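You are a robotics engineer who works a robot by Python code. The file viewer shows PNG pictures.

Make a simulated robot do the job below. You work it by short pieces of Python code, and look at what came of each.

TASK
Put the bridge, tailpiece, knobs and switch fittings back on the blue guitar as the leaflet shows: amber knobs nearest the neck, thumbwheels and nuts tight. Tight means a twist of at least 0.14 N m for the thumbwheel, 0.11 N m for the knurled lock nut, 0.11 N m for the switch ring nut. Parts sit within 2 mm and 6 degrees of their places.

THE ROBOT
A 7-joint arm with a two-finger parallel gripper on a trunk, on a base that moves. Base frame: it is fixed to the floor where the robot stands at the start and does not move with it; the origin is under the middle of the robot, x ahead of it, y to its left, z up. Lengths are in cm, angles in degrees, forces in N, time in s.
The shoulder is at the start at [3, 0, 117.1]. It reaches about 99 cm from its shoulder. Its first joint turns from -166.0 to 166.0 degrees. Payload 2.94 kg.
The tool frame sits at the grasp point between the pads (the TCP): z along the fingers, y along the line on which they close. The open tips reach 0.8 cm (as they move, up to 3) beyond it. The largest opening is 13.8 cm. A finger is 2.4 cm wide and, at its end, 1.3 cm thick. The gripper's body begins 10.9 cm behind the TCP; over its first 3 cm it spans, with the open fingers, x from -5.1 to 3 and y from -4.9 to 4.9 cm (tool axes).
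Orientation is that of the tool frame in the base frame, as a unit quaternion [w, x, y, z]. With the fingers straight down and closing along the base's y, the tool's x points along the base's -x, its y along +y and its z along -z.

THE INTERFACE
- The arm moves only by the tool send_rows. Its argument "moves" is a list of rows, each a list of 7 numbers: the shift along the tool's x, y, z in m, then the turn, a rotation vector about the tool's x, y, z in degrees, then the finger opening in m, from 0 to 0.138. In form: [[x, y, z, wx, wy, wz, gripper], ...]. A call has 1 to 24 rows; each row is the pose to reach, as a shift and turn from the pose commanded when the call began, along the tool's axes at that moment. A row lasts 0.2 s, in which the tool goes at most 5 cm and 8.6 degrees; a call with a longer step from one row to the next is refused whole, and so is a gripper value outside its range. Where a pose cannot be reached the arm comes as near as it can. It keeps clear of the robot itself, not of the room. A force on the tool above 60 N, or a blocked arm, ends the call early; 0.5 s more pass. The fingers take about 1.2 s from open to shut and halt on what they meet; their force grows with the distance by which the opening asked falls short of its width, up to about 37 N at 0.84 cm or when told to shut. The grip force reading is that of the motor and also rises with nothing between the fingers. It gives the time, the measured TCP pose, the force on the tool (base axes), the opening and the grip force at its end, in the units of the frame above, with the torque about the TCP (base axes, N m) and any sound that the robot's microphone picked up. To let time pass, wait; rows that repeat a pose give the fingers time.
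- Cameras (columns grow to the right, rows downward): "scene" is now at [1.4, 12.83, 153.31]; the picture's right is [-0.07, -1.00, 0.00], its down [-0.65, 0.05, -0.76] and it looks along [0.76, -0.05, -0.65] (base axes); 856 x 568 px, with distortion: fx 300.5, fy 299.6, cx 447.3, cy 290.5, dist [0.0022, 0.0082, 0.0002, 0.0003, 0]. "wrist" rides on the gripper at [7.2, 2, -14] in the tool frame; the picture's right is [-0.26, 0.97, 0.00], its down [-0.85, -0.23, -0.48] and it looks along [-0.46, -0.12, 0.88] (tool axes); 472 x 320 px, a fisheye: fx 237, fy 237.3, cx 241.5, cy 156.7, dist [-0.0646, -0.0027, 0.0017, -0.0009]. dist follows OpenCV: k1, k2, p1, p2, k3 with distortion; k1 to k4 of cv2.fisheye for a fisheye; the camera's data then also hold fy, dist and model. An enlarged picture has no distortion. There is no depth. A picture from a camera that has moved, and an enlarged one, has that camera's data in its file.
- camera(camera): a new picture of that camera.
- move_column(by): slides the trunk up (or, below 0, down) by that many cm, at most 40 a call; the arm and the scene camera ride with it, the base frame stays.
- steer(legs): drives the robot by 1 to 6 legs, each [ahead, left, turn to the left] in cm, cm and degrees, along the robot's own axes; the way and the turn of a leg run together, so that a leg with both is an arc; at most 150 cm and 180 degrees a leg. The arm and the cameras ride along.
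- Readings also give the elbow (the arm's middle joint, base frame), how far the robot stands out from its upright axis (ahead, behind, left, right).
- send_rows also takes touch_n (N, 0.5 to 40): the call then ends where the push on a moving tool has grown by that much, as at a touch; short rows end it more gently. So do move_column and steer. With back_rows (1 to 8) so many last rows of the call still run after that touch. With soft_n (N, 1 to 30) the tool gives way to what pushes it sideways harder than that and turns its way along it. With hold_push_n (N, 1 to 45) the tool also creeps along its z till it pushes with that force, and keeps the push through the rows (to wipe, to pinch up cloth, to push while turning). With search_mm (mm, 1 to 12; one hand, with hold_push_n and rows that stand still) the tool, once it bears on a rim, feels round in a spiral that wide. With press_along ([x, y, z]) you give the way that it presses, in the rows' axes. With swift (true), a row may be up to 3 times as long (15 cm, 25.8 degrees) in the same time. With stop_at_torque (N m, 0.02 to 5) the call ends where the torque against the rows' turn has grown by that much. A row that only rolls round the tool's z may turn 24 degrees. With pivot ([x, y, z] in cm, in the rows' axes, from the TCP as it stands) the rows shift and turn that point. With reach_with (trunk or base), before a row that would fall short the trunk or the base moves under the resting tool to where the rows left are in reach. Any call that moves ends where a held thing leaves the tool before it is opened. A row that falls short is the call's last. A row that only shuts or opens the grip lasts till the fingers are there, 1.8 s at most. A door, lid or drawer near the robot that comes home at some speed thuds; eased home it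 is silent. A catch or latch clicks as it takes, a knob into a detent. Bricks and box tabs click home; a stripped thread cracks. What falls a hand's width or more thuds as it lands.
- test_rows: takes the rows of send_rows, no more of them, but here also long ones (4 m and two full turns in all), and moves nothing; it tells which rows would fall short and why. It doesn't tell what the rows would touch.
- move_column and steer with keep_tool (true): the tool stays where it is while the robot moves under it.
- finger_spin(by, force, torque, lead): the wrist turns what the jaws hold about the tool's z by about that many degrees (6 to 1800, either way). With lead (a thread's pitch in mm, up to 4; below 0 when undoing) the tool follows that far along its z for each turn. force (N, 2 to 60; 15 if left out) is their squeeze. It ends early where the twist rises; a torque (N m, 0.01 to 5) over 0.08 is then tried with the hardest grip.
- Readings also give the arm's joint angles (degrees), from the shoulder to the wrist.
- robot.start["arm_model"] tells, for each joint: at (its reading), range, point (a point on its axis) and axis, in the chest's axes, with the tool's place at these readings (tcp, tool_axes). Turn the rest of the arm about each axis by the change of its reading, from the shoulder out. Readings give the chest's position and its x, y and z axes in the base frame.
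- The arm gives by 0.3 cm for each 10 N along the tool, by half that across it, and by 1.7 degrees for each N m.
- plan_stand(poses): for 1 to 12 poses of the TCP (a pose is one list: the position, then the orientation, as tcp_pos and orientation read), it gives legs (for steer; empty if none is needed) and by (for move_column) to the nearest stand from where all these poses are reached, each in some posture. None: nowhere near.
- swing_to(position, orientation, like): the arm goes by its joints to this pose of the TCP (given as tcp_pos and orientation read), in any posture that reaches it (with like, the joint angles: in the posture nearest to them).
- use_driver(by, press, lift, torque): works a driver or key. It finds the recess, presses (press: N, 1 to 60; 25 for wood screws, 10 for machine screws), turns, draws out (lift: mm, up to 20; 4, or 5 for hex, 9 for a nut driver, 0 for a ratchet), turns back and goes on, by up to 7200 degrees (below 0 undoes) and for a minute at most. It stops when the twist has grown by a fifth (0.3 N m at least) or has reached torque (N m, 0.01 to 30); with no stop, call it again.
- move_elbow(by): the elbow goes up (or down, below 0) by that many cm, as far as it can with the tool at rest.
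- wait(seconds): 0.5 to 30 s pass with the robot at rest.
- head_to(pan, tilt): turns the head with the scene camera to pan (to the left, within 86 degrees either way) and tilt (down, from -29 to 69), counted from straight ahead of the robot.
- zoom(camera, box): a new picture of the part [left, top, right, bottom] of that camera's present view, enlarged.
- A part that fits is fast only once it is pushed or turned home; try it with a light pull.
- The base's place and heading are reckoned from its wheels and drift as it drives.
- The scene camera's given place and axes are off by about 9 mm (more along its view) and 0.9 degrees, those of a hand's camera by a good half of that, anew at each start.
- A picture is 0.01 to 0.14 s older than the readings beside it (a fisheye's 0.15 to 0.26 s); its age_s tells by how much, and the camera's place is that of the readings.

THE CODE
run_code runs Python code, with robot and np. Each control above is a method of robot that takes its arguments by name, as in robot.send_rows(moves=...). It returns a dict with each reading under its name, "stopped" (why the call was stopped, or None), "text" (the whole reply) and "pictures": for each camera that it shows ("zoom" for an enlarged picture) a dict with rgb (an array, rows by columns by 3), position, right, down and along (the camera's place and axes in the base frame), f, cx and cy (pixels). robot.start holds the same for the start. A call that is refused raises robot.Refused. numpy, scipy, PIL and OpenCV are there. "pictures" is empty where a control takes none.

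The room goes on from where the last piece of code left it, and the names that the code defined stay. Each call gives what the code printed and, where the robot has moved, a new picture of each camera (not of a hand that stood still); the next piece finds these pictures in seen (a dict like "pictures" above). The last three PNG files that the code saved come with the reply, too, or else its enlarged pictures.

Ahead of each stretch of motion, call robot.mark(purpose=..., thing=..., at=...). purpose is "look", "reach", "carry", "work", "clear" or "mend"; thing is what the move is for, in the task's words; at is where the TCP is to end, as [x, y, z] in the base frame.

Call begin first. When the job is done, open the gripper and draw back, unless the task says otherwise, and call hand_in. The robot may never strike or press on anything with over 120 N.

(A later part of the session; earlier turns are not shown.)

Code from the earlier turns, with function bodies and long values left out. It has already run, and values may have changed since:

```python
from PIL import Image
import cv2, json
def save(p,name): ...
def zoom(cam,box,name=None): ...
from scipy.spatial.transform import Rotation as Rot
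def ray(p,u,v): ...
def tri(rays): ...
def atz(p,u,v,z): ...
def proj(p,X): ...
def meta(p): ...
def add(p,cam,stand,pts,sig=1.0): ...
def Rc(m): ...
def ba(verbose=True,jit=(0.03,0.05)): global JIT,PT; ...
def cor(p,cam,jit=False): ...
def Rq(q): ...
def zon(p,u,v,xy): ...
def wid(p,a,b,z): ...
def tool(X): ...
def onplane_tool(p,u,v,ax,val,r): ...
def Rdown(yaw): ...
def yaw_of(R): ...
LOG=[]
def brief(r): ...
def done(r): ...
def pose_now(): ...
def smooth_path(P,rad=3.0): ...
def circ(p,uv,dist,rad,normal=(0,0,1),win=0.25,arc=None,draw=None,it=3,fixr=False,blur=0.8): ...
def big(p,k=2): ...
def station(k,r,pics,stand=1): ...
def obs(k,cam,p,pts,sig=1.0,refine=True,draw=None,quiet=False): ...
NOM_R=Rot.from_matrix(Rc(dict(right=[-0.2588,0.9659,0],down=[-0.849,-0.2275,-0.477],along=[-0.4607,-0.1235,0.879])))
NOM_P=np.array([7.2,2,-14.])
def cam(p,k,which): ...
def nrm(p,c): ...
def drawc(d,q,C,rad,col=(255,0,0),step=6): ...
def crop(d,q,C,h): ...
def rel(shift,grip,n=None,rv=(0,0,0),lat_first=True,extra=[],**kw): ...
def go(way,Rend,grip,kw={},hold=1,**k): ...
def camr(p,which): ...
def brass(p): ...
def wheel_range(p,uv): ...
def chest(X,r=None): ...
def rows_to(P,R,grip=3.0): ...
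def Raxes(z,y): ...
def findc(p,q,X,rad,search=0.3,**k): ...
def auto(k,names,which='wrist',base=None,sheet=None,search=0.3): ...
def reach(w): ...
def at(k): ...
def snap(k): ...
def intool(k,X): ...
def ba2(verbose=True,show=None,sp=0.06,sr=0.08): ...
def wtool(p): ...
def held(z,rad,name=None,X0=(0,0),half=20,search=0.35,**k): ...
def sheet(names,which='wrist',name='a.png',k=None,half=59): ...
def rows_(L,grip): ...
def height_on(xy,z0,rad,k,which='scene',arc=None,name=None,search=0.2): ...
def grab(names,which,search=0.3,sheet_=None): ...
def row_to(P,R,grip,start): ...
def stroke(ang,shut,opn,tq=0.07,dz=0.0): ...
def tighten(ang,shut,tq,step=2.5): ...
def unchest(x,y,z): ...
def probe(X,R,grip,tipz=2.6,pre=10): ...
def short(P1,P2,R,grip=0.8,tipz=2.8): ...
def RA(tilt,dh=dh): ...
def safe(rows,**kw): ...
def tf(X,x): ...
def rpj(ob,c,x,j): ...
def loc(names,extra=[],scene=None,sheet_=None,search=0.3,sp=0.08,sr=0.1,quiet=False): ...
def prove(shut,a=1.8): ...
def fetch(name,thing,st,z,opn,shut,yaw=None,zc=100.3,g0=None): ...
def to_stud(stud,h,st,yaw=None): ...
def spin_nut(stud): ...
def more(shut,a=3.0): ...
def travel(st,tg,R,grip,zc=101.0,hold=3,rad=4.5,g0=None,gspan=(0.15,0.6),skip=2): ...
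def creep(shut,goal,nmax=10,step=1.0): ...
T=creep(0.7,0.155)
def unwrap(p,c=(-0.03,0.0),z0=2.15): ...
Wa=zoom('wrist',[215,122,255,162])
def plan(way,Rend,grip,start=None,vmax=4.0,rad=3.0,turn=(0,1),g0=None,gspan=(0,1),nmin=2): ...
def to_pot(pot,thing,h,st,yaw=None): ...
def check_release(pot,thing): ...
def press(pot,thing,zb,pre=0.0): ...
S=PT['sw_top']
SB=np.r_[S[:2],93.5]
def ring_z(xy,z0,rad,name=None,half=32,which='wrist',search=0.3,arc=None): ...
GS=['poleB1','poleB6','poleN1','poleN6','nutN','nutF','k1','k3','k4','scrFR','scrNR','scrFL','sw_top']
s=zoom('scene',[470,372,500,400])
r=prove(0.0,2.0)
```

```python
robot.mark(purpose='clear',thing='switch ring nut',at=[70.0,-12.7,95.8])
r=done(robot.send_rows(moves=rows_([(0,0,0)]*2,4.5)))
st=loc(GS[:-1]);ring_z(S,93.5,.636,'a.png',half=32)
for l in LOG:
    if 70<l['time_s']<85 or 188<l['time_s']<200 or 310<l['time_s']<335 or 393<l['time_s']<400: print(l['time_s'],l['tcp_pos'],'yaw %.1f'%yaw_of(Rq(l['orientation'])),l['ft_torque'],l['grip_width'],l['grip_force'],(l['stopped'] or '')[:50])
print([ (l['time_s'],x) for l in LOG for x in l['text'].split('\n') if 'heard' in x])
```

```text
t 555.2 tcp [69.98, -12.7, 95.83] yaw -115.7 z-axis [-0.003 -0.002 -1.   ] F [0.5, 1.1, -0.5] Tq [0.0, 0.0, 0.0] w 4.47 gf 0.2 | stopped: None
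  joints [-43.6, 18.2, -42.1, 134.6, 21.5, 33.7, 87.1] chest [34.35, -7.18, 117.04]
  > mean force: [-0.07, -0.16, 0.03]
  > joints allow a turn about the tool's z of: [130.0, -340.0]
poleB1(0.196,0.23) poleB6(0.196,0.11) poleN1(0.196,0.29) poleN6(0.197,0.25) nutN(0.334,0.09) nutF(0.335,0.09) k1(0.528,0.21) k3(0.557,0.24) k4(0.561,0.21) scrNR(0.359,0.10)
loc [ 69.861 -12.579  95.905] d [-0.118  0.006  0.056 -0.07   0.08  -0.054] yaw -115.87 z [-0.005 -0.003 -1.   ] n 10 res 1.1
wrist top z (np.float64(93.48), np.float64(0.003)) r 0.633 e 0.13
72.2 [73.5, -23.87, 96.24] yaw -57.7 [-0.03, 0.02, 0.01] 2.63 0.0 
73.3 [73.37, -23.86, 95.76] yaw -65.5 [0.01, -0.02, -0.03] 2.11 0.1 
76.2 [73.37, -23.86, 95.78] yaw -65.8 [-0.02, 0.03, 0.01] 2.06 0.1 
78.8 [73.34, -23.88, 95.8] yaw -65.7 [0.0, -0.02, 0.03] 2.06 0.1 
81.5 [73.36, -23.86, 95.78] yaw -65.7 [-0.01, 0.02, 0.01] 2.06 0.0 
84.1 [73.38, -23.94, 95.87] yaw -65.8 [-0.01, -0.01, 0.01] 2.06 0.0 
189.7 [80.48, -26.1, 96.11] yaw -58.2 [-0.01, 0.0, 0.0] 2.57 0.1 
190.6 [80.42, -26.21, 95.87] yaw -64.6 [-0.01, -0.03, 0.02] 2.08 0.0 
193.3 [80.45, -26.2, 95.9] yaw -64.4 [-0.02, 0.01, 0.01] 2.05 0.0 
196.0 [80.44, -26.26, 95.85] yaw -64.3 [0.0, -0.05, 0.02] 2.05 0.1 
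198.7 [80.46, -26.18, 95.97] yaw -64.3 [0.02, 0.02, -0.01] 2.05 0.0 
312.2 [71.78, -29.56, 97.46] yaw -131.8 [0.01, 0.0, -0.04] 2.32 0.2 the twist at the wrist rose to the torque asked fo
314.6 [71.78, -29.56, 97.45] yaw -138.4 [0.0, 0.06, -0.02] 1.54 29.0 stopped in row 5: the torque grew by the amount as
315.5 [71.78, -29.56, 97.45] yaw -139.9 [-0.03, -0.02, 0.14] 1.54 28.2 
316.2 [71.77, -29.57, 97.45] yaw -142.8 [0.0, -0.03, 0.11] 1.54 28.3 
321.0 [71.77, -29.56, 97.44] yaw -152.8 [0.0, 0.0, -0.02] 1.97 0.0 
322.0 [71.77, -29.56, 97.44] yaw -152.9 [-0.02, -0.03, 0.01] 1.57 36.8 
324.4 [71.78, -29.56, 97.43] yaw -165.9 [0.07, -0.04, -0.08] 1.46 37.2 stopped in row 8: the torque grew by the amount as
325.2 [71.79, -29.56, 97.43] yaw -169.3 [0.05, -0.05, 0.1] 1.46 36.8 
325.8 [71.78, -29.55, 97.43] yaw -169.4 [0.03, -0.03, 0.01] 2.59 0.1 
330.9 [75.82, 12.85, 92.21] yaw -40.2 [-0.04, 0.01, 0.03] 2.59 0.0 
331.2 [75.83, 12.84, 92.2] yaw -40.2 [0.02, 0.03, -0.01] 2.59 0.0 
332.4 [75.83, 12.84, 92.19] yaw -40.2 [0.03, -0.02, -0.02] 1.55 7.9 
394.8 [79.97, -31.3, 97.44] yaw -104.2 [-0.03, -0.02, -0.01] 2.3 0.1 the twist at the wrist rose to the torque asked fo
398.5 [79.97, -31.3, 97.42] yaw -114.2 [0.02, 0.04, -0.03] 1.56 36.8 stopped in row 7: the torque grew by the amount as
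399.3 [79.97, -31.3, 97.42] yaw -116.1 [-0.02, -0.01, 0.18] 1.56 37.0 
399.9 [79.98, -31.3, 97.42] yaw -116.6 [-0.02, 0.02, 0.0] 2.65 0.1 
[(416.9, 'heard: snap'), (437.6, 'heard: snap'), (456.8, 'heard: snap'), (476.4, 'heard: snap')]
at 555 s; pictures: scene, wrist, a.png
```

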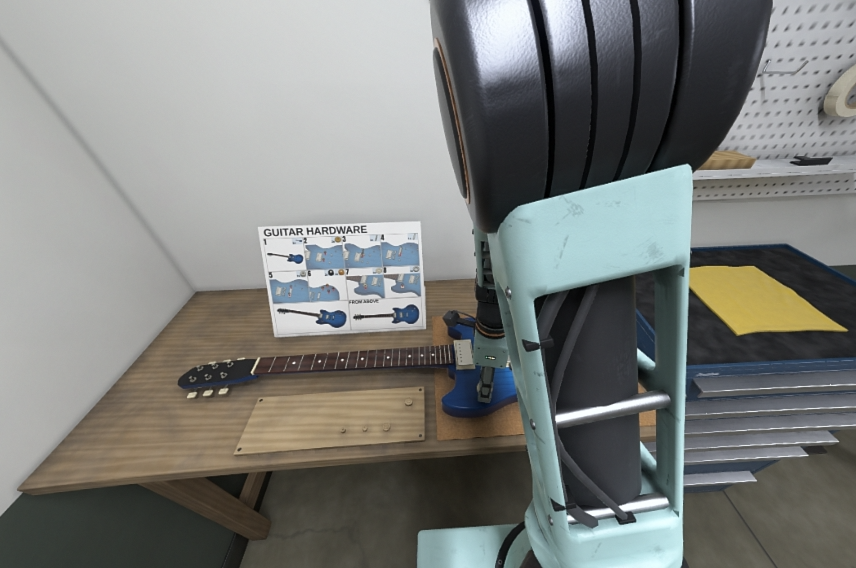

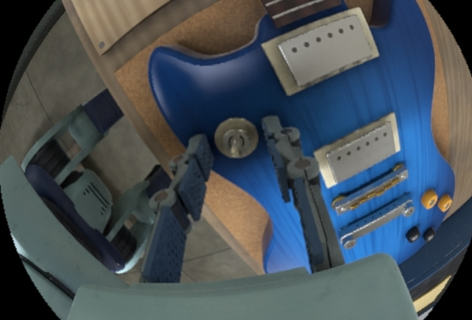

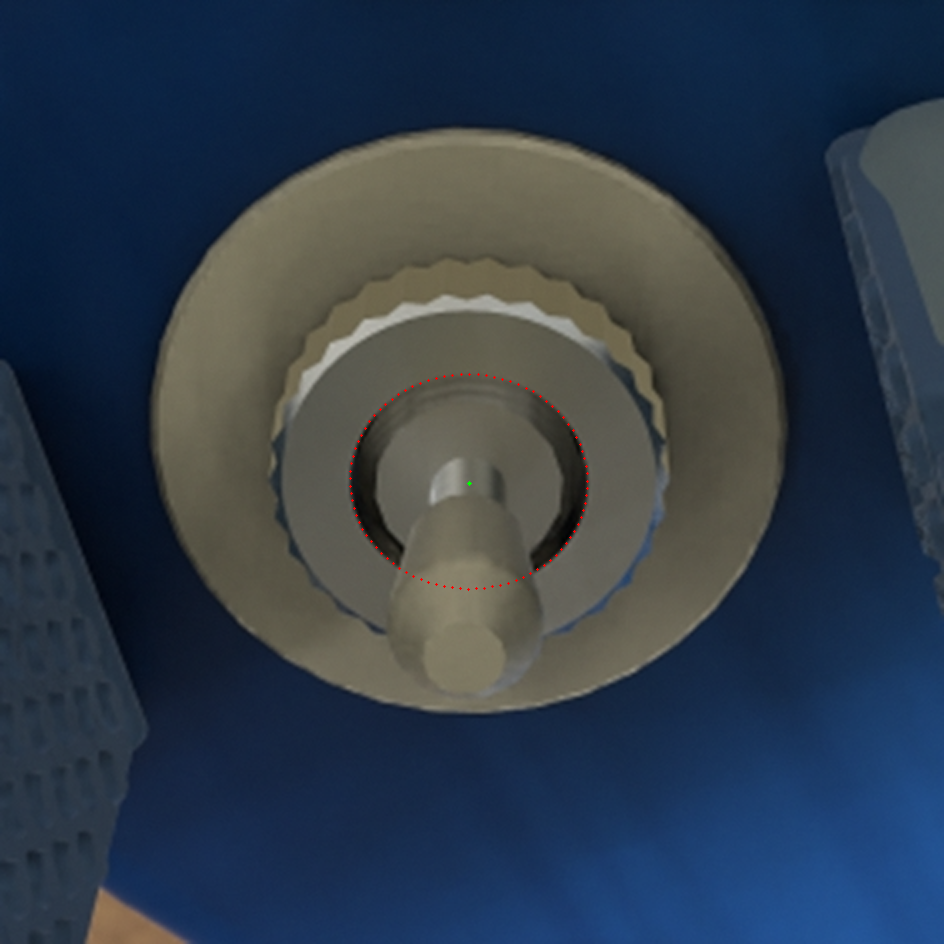

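```python
import os,glob
print(os.getcwd(),len(glob.glob('*.png')),sorted(glob.glob('*'))[:10])
print(unwrap.__code__.co_filename, prove.__code__.co_filename, tighten.__code__.co_filename)
import linecache
ks=[k for k in linecache.cache if not k.startswith('/usr') and 'site-packages' not in k];print(ks[-40:])
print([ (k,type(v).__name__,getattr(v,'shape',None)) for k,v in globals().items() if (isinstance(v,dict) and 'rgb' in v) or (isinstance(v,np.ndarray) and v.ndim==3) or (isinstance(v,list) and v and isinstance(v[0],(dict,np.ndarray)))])
```

```text
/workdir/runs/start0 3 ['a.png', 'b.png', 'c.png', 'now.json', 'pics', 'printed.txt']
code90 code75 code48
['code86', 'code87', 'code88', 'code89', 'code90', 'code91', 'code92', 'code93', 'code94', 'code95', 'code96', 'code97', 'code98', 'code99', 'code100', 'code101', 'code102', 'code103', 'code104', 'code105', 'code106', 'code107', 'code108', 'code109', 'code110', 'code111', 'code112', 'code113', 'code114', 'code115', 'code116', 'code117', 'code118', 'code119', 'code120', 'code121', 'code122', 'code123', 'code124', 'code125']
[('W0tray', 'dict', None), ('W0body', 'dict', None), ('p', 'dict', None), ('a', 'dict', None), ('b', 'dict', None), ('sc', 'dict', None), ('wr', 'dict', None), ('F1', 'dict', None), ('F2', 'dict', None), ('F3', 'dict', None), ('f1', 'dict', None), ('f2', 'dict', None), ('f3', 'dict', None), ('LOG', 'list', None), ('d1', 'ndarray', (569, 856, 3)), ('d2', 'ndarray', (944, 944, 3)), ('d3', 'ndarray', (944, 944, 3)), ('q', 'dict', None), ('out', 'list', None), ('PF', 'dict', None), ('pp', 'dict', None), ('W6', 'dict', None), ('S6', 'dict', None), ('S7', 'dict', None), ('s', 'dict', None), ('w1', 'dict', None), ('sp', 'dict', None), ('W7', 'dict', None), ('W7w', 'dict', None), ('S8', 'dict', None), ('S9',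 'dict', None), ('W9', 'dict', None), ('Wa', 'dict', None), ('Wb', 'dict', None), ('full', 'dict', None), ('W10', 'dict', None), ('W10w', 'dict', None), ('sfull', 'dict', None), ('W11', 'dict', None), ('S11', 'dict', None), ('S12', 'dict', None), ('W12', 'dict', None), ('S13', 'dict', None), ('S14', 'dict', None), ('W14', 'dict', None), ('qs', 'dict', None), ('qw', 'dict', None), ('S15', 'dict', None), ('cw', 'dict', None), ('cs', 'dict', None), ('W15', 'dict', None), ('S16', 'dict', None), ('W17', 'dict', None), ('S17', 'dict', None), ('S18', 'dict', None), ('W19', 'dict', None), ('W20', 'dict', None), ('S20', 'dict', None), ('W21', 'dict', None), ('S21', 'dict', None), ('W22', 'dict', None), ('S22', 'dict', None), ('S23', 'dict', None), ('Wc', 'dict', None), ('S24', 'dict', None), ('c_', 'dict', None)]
at 555 s; pictures: none, as the robot has not moved
```

```python
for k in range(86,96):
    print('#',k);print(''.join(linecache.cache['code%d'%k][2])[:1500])
fs=sorted(os.listdir('pics'));print(len(fs),fs[-5:])
print([f for f in fs if 'wrist' in f][-5:])
im=Image.open('pics/'+[f for f in fs if 'wrist' in f][-1]);print(im.info)
```

```text
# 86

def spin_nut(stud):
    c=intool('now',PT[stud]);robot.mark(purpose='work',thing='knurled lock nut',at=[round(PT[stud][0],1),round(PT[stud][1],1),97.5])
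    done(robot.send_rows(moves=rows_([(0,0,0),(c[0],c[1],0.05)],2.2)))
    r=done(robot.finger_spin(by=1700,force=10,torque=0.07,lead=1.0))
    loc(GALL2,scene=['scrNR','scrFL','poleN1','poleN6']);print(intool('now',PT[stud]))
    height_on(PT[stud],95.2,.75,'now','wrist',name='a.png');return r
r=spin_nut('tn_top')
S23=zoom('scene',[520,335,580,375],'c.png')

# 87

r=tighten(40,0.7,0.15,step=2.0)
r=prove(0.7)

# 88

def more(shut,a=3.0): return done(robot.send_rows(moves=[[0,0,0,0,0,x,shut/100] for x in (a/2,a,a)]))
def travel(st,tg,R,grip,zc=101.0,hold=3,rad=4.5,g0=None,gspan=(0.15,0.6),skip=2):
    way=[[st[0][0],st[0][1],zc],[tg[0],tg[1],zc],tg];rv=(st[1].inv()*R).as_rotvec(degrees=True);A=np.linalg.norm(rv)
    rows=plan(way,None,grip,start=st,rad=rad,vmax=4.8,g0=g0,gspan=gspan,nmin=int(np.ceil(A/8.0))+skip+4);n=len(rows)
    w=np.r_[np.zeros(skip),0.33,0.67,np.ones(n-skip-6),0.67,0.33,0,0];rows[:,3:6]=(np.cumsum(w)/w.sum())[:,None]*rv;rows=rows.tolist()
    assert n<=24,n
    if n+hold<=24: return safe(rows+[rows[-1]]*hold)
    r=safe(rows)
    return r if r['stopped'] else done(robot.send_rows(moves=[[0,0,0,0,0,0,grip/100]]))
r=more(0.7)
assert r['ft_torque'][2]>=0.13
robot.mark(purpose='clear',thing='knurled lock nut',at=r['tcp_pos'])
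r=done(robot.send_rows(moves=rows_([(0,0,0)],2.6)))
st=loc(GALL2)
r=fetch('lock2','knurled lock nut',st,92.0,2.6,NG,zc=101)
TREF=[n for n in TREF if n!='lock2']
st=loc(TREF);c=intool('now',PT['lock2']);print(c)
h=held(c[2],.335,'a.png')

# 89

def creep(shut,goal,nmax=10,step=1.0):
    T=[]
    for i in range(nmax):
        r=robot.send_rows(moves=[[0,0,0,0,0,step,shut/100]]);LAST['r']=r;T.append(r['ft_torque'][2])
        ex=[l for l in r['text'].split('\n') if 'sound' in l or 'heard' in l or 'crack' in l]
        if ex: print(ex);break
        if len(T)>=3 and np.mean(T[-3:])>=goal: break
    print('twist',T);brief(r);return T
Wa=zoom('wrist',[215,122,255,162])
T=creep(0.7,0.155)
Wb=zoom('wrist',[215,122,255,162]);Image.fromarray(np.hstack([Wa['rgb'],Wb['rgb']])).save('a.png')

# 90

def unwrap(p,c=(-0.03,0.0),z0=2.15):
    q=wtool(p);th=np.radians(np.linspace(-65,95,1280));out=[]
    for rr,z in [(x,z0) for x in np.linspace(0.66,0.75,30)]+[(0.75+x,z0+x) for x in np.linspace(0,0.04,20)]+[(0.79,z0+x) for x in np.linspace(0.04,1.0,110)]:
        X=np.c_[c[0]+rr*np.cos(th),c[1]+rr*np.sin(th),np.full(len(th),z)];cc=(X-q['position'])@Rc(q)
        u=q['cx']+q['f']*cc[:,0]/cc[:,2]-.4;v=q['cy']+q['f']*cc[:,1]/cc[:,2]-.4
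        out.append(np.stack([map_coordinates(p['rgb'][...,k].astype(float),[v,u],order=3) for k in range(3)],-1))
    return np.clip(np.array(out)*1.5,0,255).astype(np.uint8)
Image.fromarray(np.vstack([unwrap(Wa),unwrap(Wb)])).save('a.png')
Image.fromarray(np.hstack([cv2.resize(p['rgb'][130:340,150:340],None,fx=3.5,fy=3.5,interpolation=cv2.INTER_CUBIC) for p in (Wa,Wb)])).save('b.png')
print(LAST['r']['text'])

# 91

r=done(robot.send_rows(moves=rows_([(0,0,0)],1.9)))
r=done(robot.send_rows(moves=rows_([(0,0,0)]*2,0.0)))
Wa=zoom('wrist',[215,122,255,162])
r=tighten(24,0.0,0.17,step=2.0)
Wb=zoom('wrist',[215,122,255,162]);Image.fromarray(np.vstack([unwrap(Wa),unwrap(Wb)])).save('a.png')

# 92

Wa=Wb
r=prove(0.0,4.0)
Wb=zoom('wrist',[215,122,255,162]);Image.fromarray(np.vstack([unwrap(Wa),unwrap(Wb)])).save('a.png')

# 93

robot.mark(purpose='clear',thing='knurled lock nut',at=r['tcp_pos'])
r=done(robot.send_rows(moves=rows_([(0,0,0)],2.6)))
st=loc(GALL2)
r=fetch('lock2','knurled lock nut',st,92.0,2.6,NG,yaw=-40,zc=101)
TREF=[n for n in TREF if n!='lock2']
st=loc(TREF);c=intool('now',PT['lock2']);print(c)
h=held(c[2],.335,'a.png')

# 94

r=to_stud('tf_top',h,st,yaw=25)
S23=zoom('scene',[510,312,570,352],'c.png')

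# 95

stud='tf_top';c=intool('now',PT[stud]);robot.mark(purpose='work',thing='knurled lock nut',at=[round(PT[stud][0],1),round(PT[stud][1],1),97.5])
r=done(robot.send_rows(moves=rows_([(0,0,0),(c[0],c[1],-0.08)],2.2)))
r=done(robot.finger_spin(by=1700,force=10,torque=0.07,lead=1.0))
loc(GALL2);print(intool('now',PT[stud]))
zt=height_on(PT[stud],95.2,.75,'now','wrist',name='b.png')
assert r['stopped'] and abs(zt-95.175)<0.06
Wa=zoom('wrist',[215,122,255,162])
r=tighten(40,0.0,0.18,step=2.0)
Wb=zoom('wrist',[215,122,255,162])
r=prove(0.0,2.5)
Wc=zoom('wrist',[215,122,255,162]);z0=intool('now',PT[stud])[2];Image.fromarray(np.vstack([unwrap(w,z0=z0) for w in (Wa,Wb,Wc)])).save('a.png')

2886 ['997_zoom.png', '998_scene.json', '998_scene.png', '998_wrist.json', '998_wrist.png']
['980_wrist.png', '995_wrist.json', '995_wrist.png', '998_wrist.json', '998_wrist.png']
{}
at 555 s; pictures: none, as the robot has not moved
```

```python
import json
print('T',T if isinstance(T,list) else type(T))
J=[]
for f in fs:
    if f.endswith('_zoom.json'):
        j=json.load(open('pics/'+f));J.append((int(f.split('_')[0]),j))
J.sort(key=lambda x:x[0]);print(J[-1][1]);print({k:v for k,v in Wa.items() if k!='rgb'})
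```

```text
T [0.16, 0.14, 0.11, 0.12, 0.07, 0.11, 0.08, 0.13, 0.07, 0.06]
{'position': [74.96, -6.83, 109.84], 'right': [0.7558, -0.6548, -0.001], 'down': [-0.574, -0.6632, 0.4804], 'along': [-0.3151, -0.3626, -0.877], 'f': 1707.7, 'cx': 269.4, 'cy': 345.2, 'age_s': 0.217}
{'position': array([ 83.87, -24.64, 111.32]), 'right': array([ 0.871, -0.491, -0.017]), 'down': array([-0.424, -0.768,  0.479]), 'along': array([-0.248, -0.41 , -0.877]), 'f': 1760.8, 'cx': 284.6, 'cy': 346.5, 'age_s': 0.218}
at 555 s; pictures: none, as the robot has not moved
```

```python
sel=[]
for n,j in J:
    Rm=Rot.from_matrix(np.c_[j['right'],j['down'],j['along']])*NOM_R.inv();tp=np.array(j['position'])-Rm.apply(NOM_P)
    if np.linalg.norm(tp-[71.78,-29.56,97.44])<0.35 and yaw_of(Rm)<-125:
        pj=dict(j);pj.update({k:np.array(j[k]) for k in ('position','right','down','along')});pj['rgb']=np.array(Image.open('pics/%d_zoom.png'%n).convert('RGB'))
        uv=proj(wtool(pj),np.array([0,0,2.2]))
        if 150<uv[0]<320 and 150<uv[1]<320: sel.append((n,yaw_of(Rm),pj));print(n,round(yaw_of(Rm),1),j['f'],uv)
rows=[]
for n,yw,pj in sel:
    q=wtool(pj);c,r_,e=findc(pj,q,np.array([0,0,2.2]),.335,search=.25);C=atz(q,c[0]+.4,c[1]+.4,2.2)
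    u=unwrap(pj,c=C[:2],z0=2.2)[:110].copy();cv2.putText(u,'%d yaw %.1f'%(n,yw),(4,16),0,.5,(255,0,0),1);rows.append(u)
Image.fromarray(np.vstack(rows)).save('a.png')
Image.fromarray(np.vstack([np.roll(u,int(round((-150-yw)*8)),axis=1) for u,(n,yw,pj) in zip(rows,sel)])).save('b.png')
```

```text
1016 -132.0 1760.8 [233.843 228.033]
1024 -142.9 1760.8 [248.543 251.133]
1035 -153.1 1760.8 [248.543 251.133]
1039 -153.2 1760.8 [248.543 251.133]
1041 -166.0 1760.8 [248.543 251.133]
at 555 s; pictures: a.png, b.png
```

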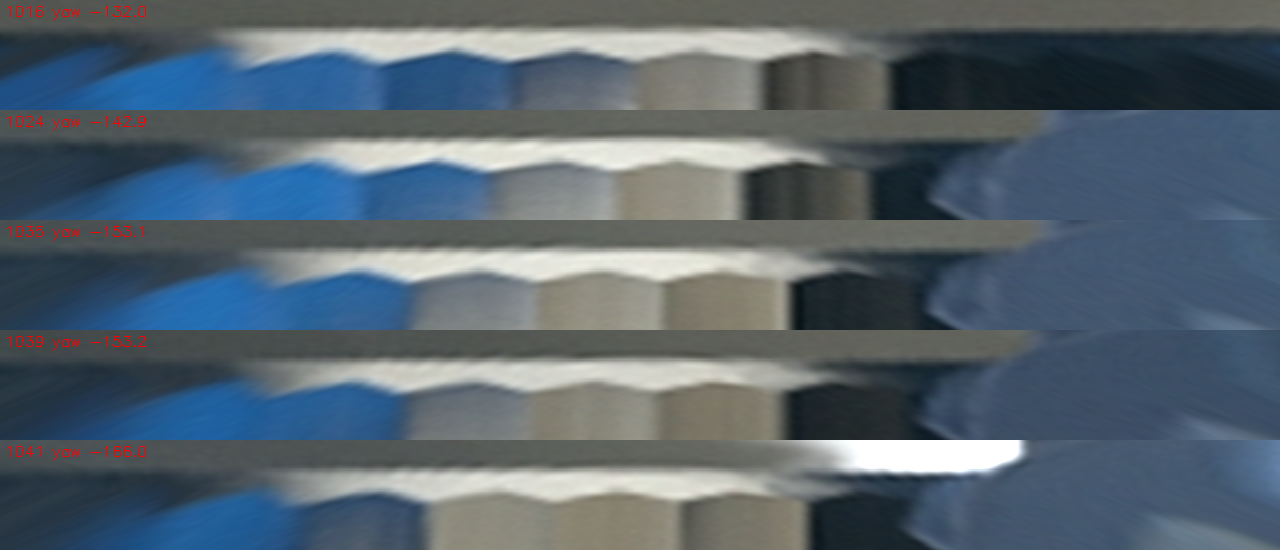

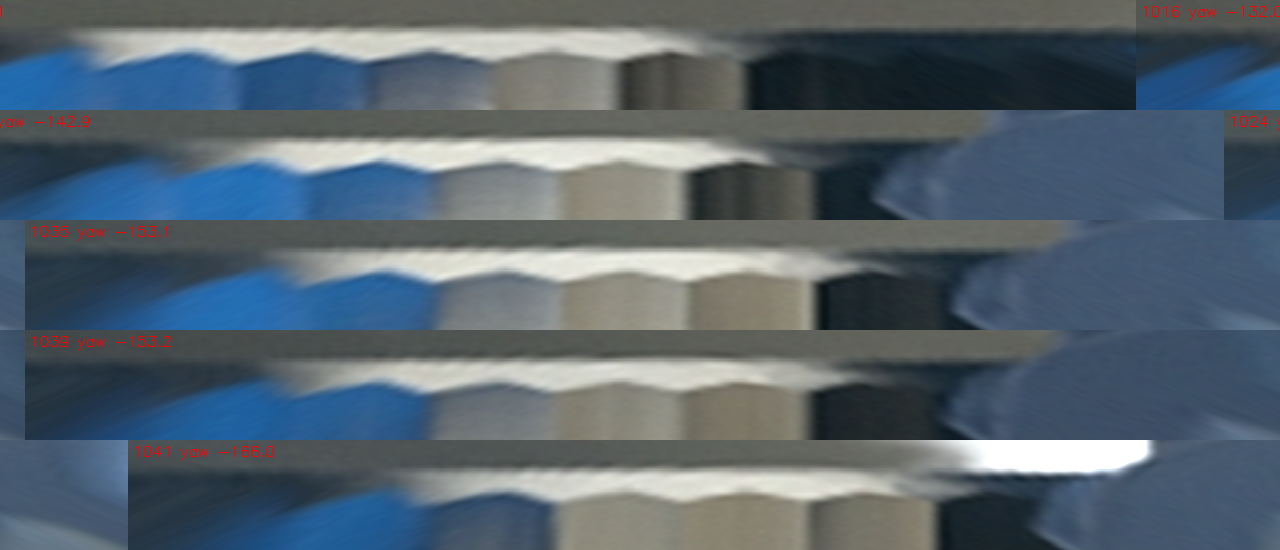

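```python
tg=np.array([68.0,8.0,112.0]);robot.mark(purpose='clear',thing='blue guitar',at=tg.tolist())
rw=plan([[st[0][0],st[0][1],103.5],tg],Rdown(-60),4.5,start=st,rad=3.5,vmax=4.0,turn=(0.15,1))
print((st[0]+st[1].apply(rw[:,:3]*100)).round(1)[:6])
rw=rw.tolist();r=safe(rw+[rw[-1]])
Image.fromarray(zoom('scene',[430,295,640,435])['rgb']).save('a.png')
Image.fromarray(zoom('scene',[503,326,571,372])['rgb']).save('b.png')
Image.fromarray(zoom('scene',[465,372,507,400])['rgb']).save('c.png')
```

```text
[[ 69.9 -12.6  96.5]
 [ 69.9 -12.6  98.1]
 [ 69.9 -12.6 100.5]
 [ 69.8 -11.6 103.2]
 [ 69.5  -8.8 105.1]
 [ 69.2  -5.4 106.5]]
t 558.0 tcp [67.96, 8.0, 112.03] yaw -59.8 z-axis [-0.002 -0.003 -1.   ] F [-0.4, 1.0, 0.6] Tq [-0.01, 0.03, 0.03] w 4.47 gf 0.0 | stopped: None
  joints [-68.7, -2.0, -27.5, 120.7, -1.1, 61.3, 88.2] chest [34.35, -7.19, 117.04]
  > joints allow a turn about the tool's z of: [70.0, -260.0]
at 558 s; pictures: scene, wrist, a.png, b.png, c.png
```

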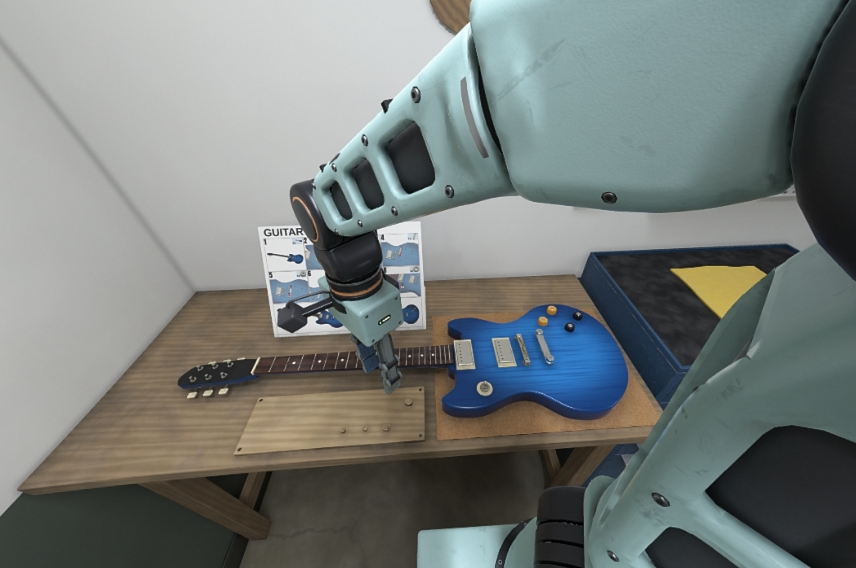

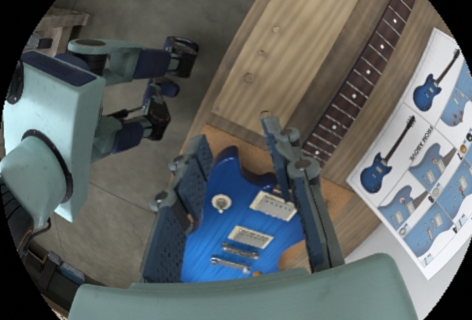

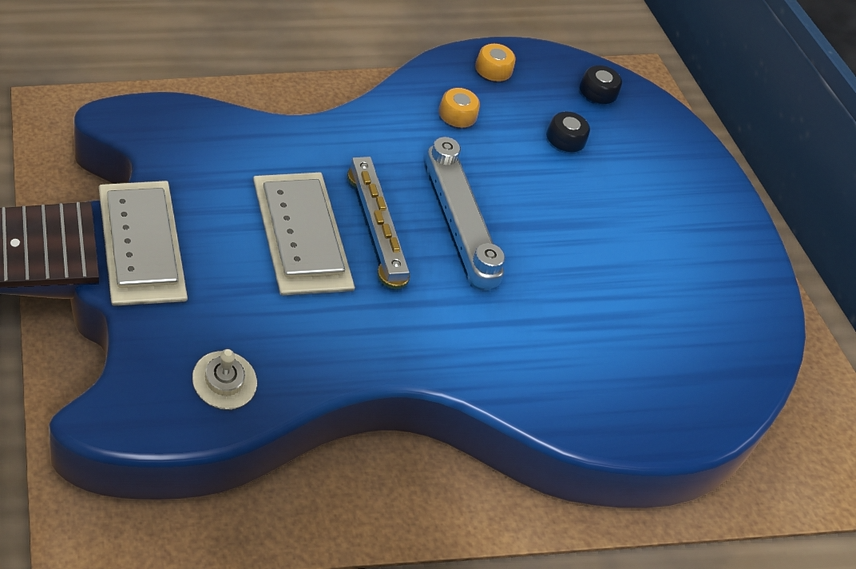

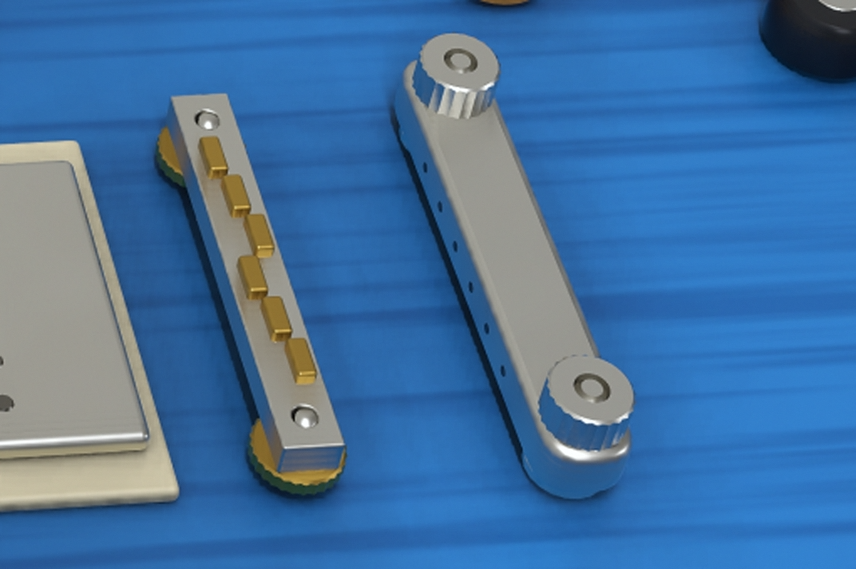

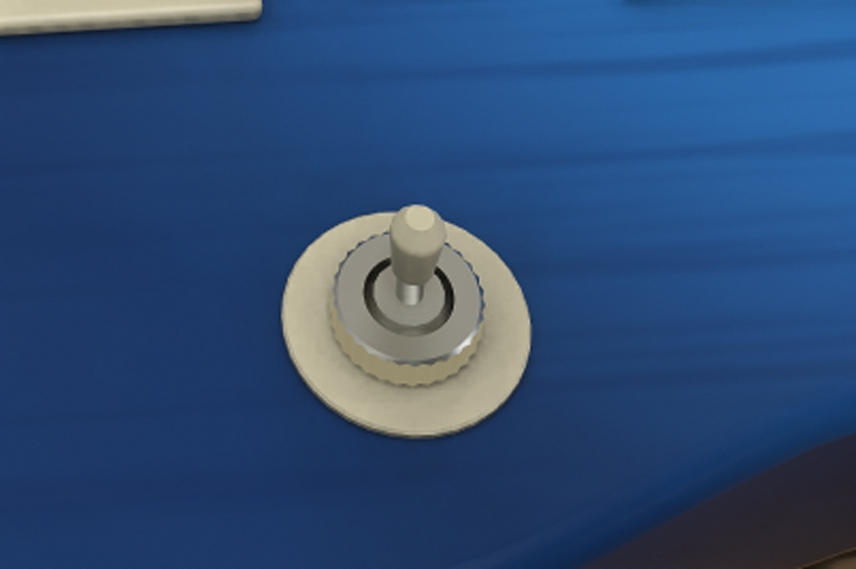

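Request:
hand_in()

```text
Handed in.
```

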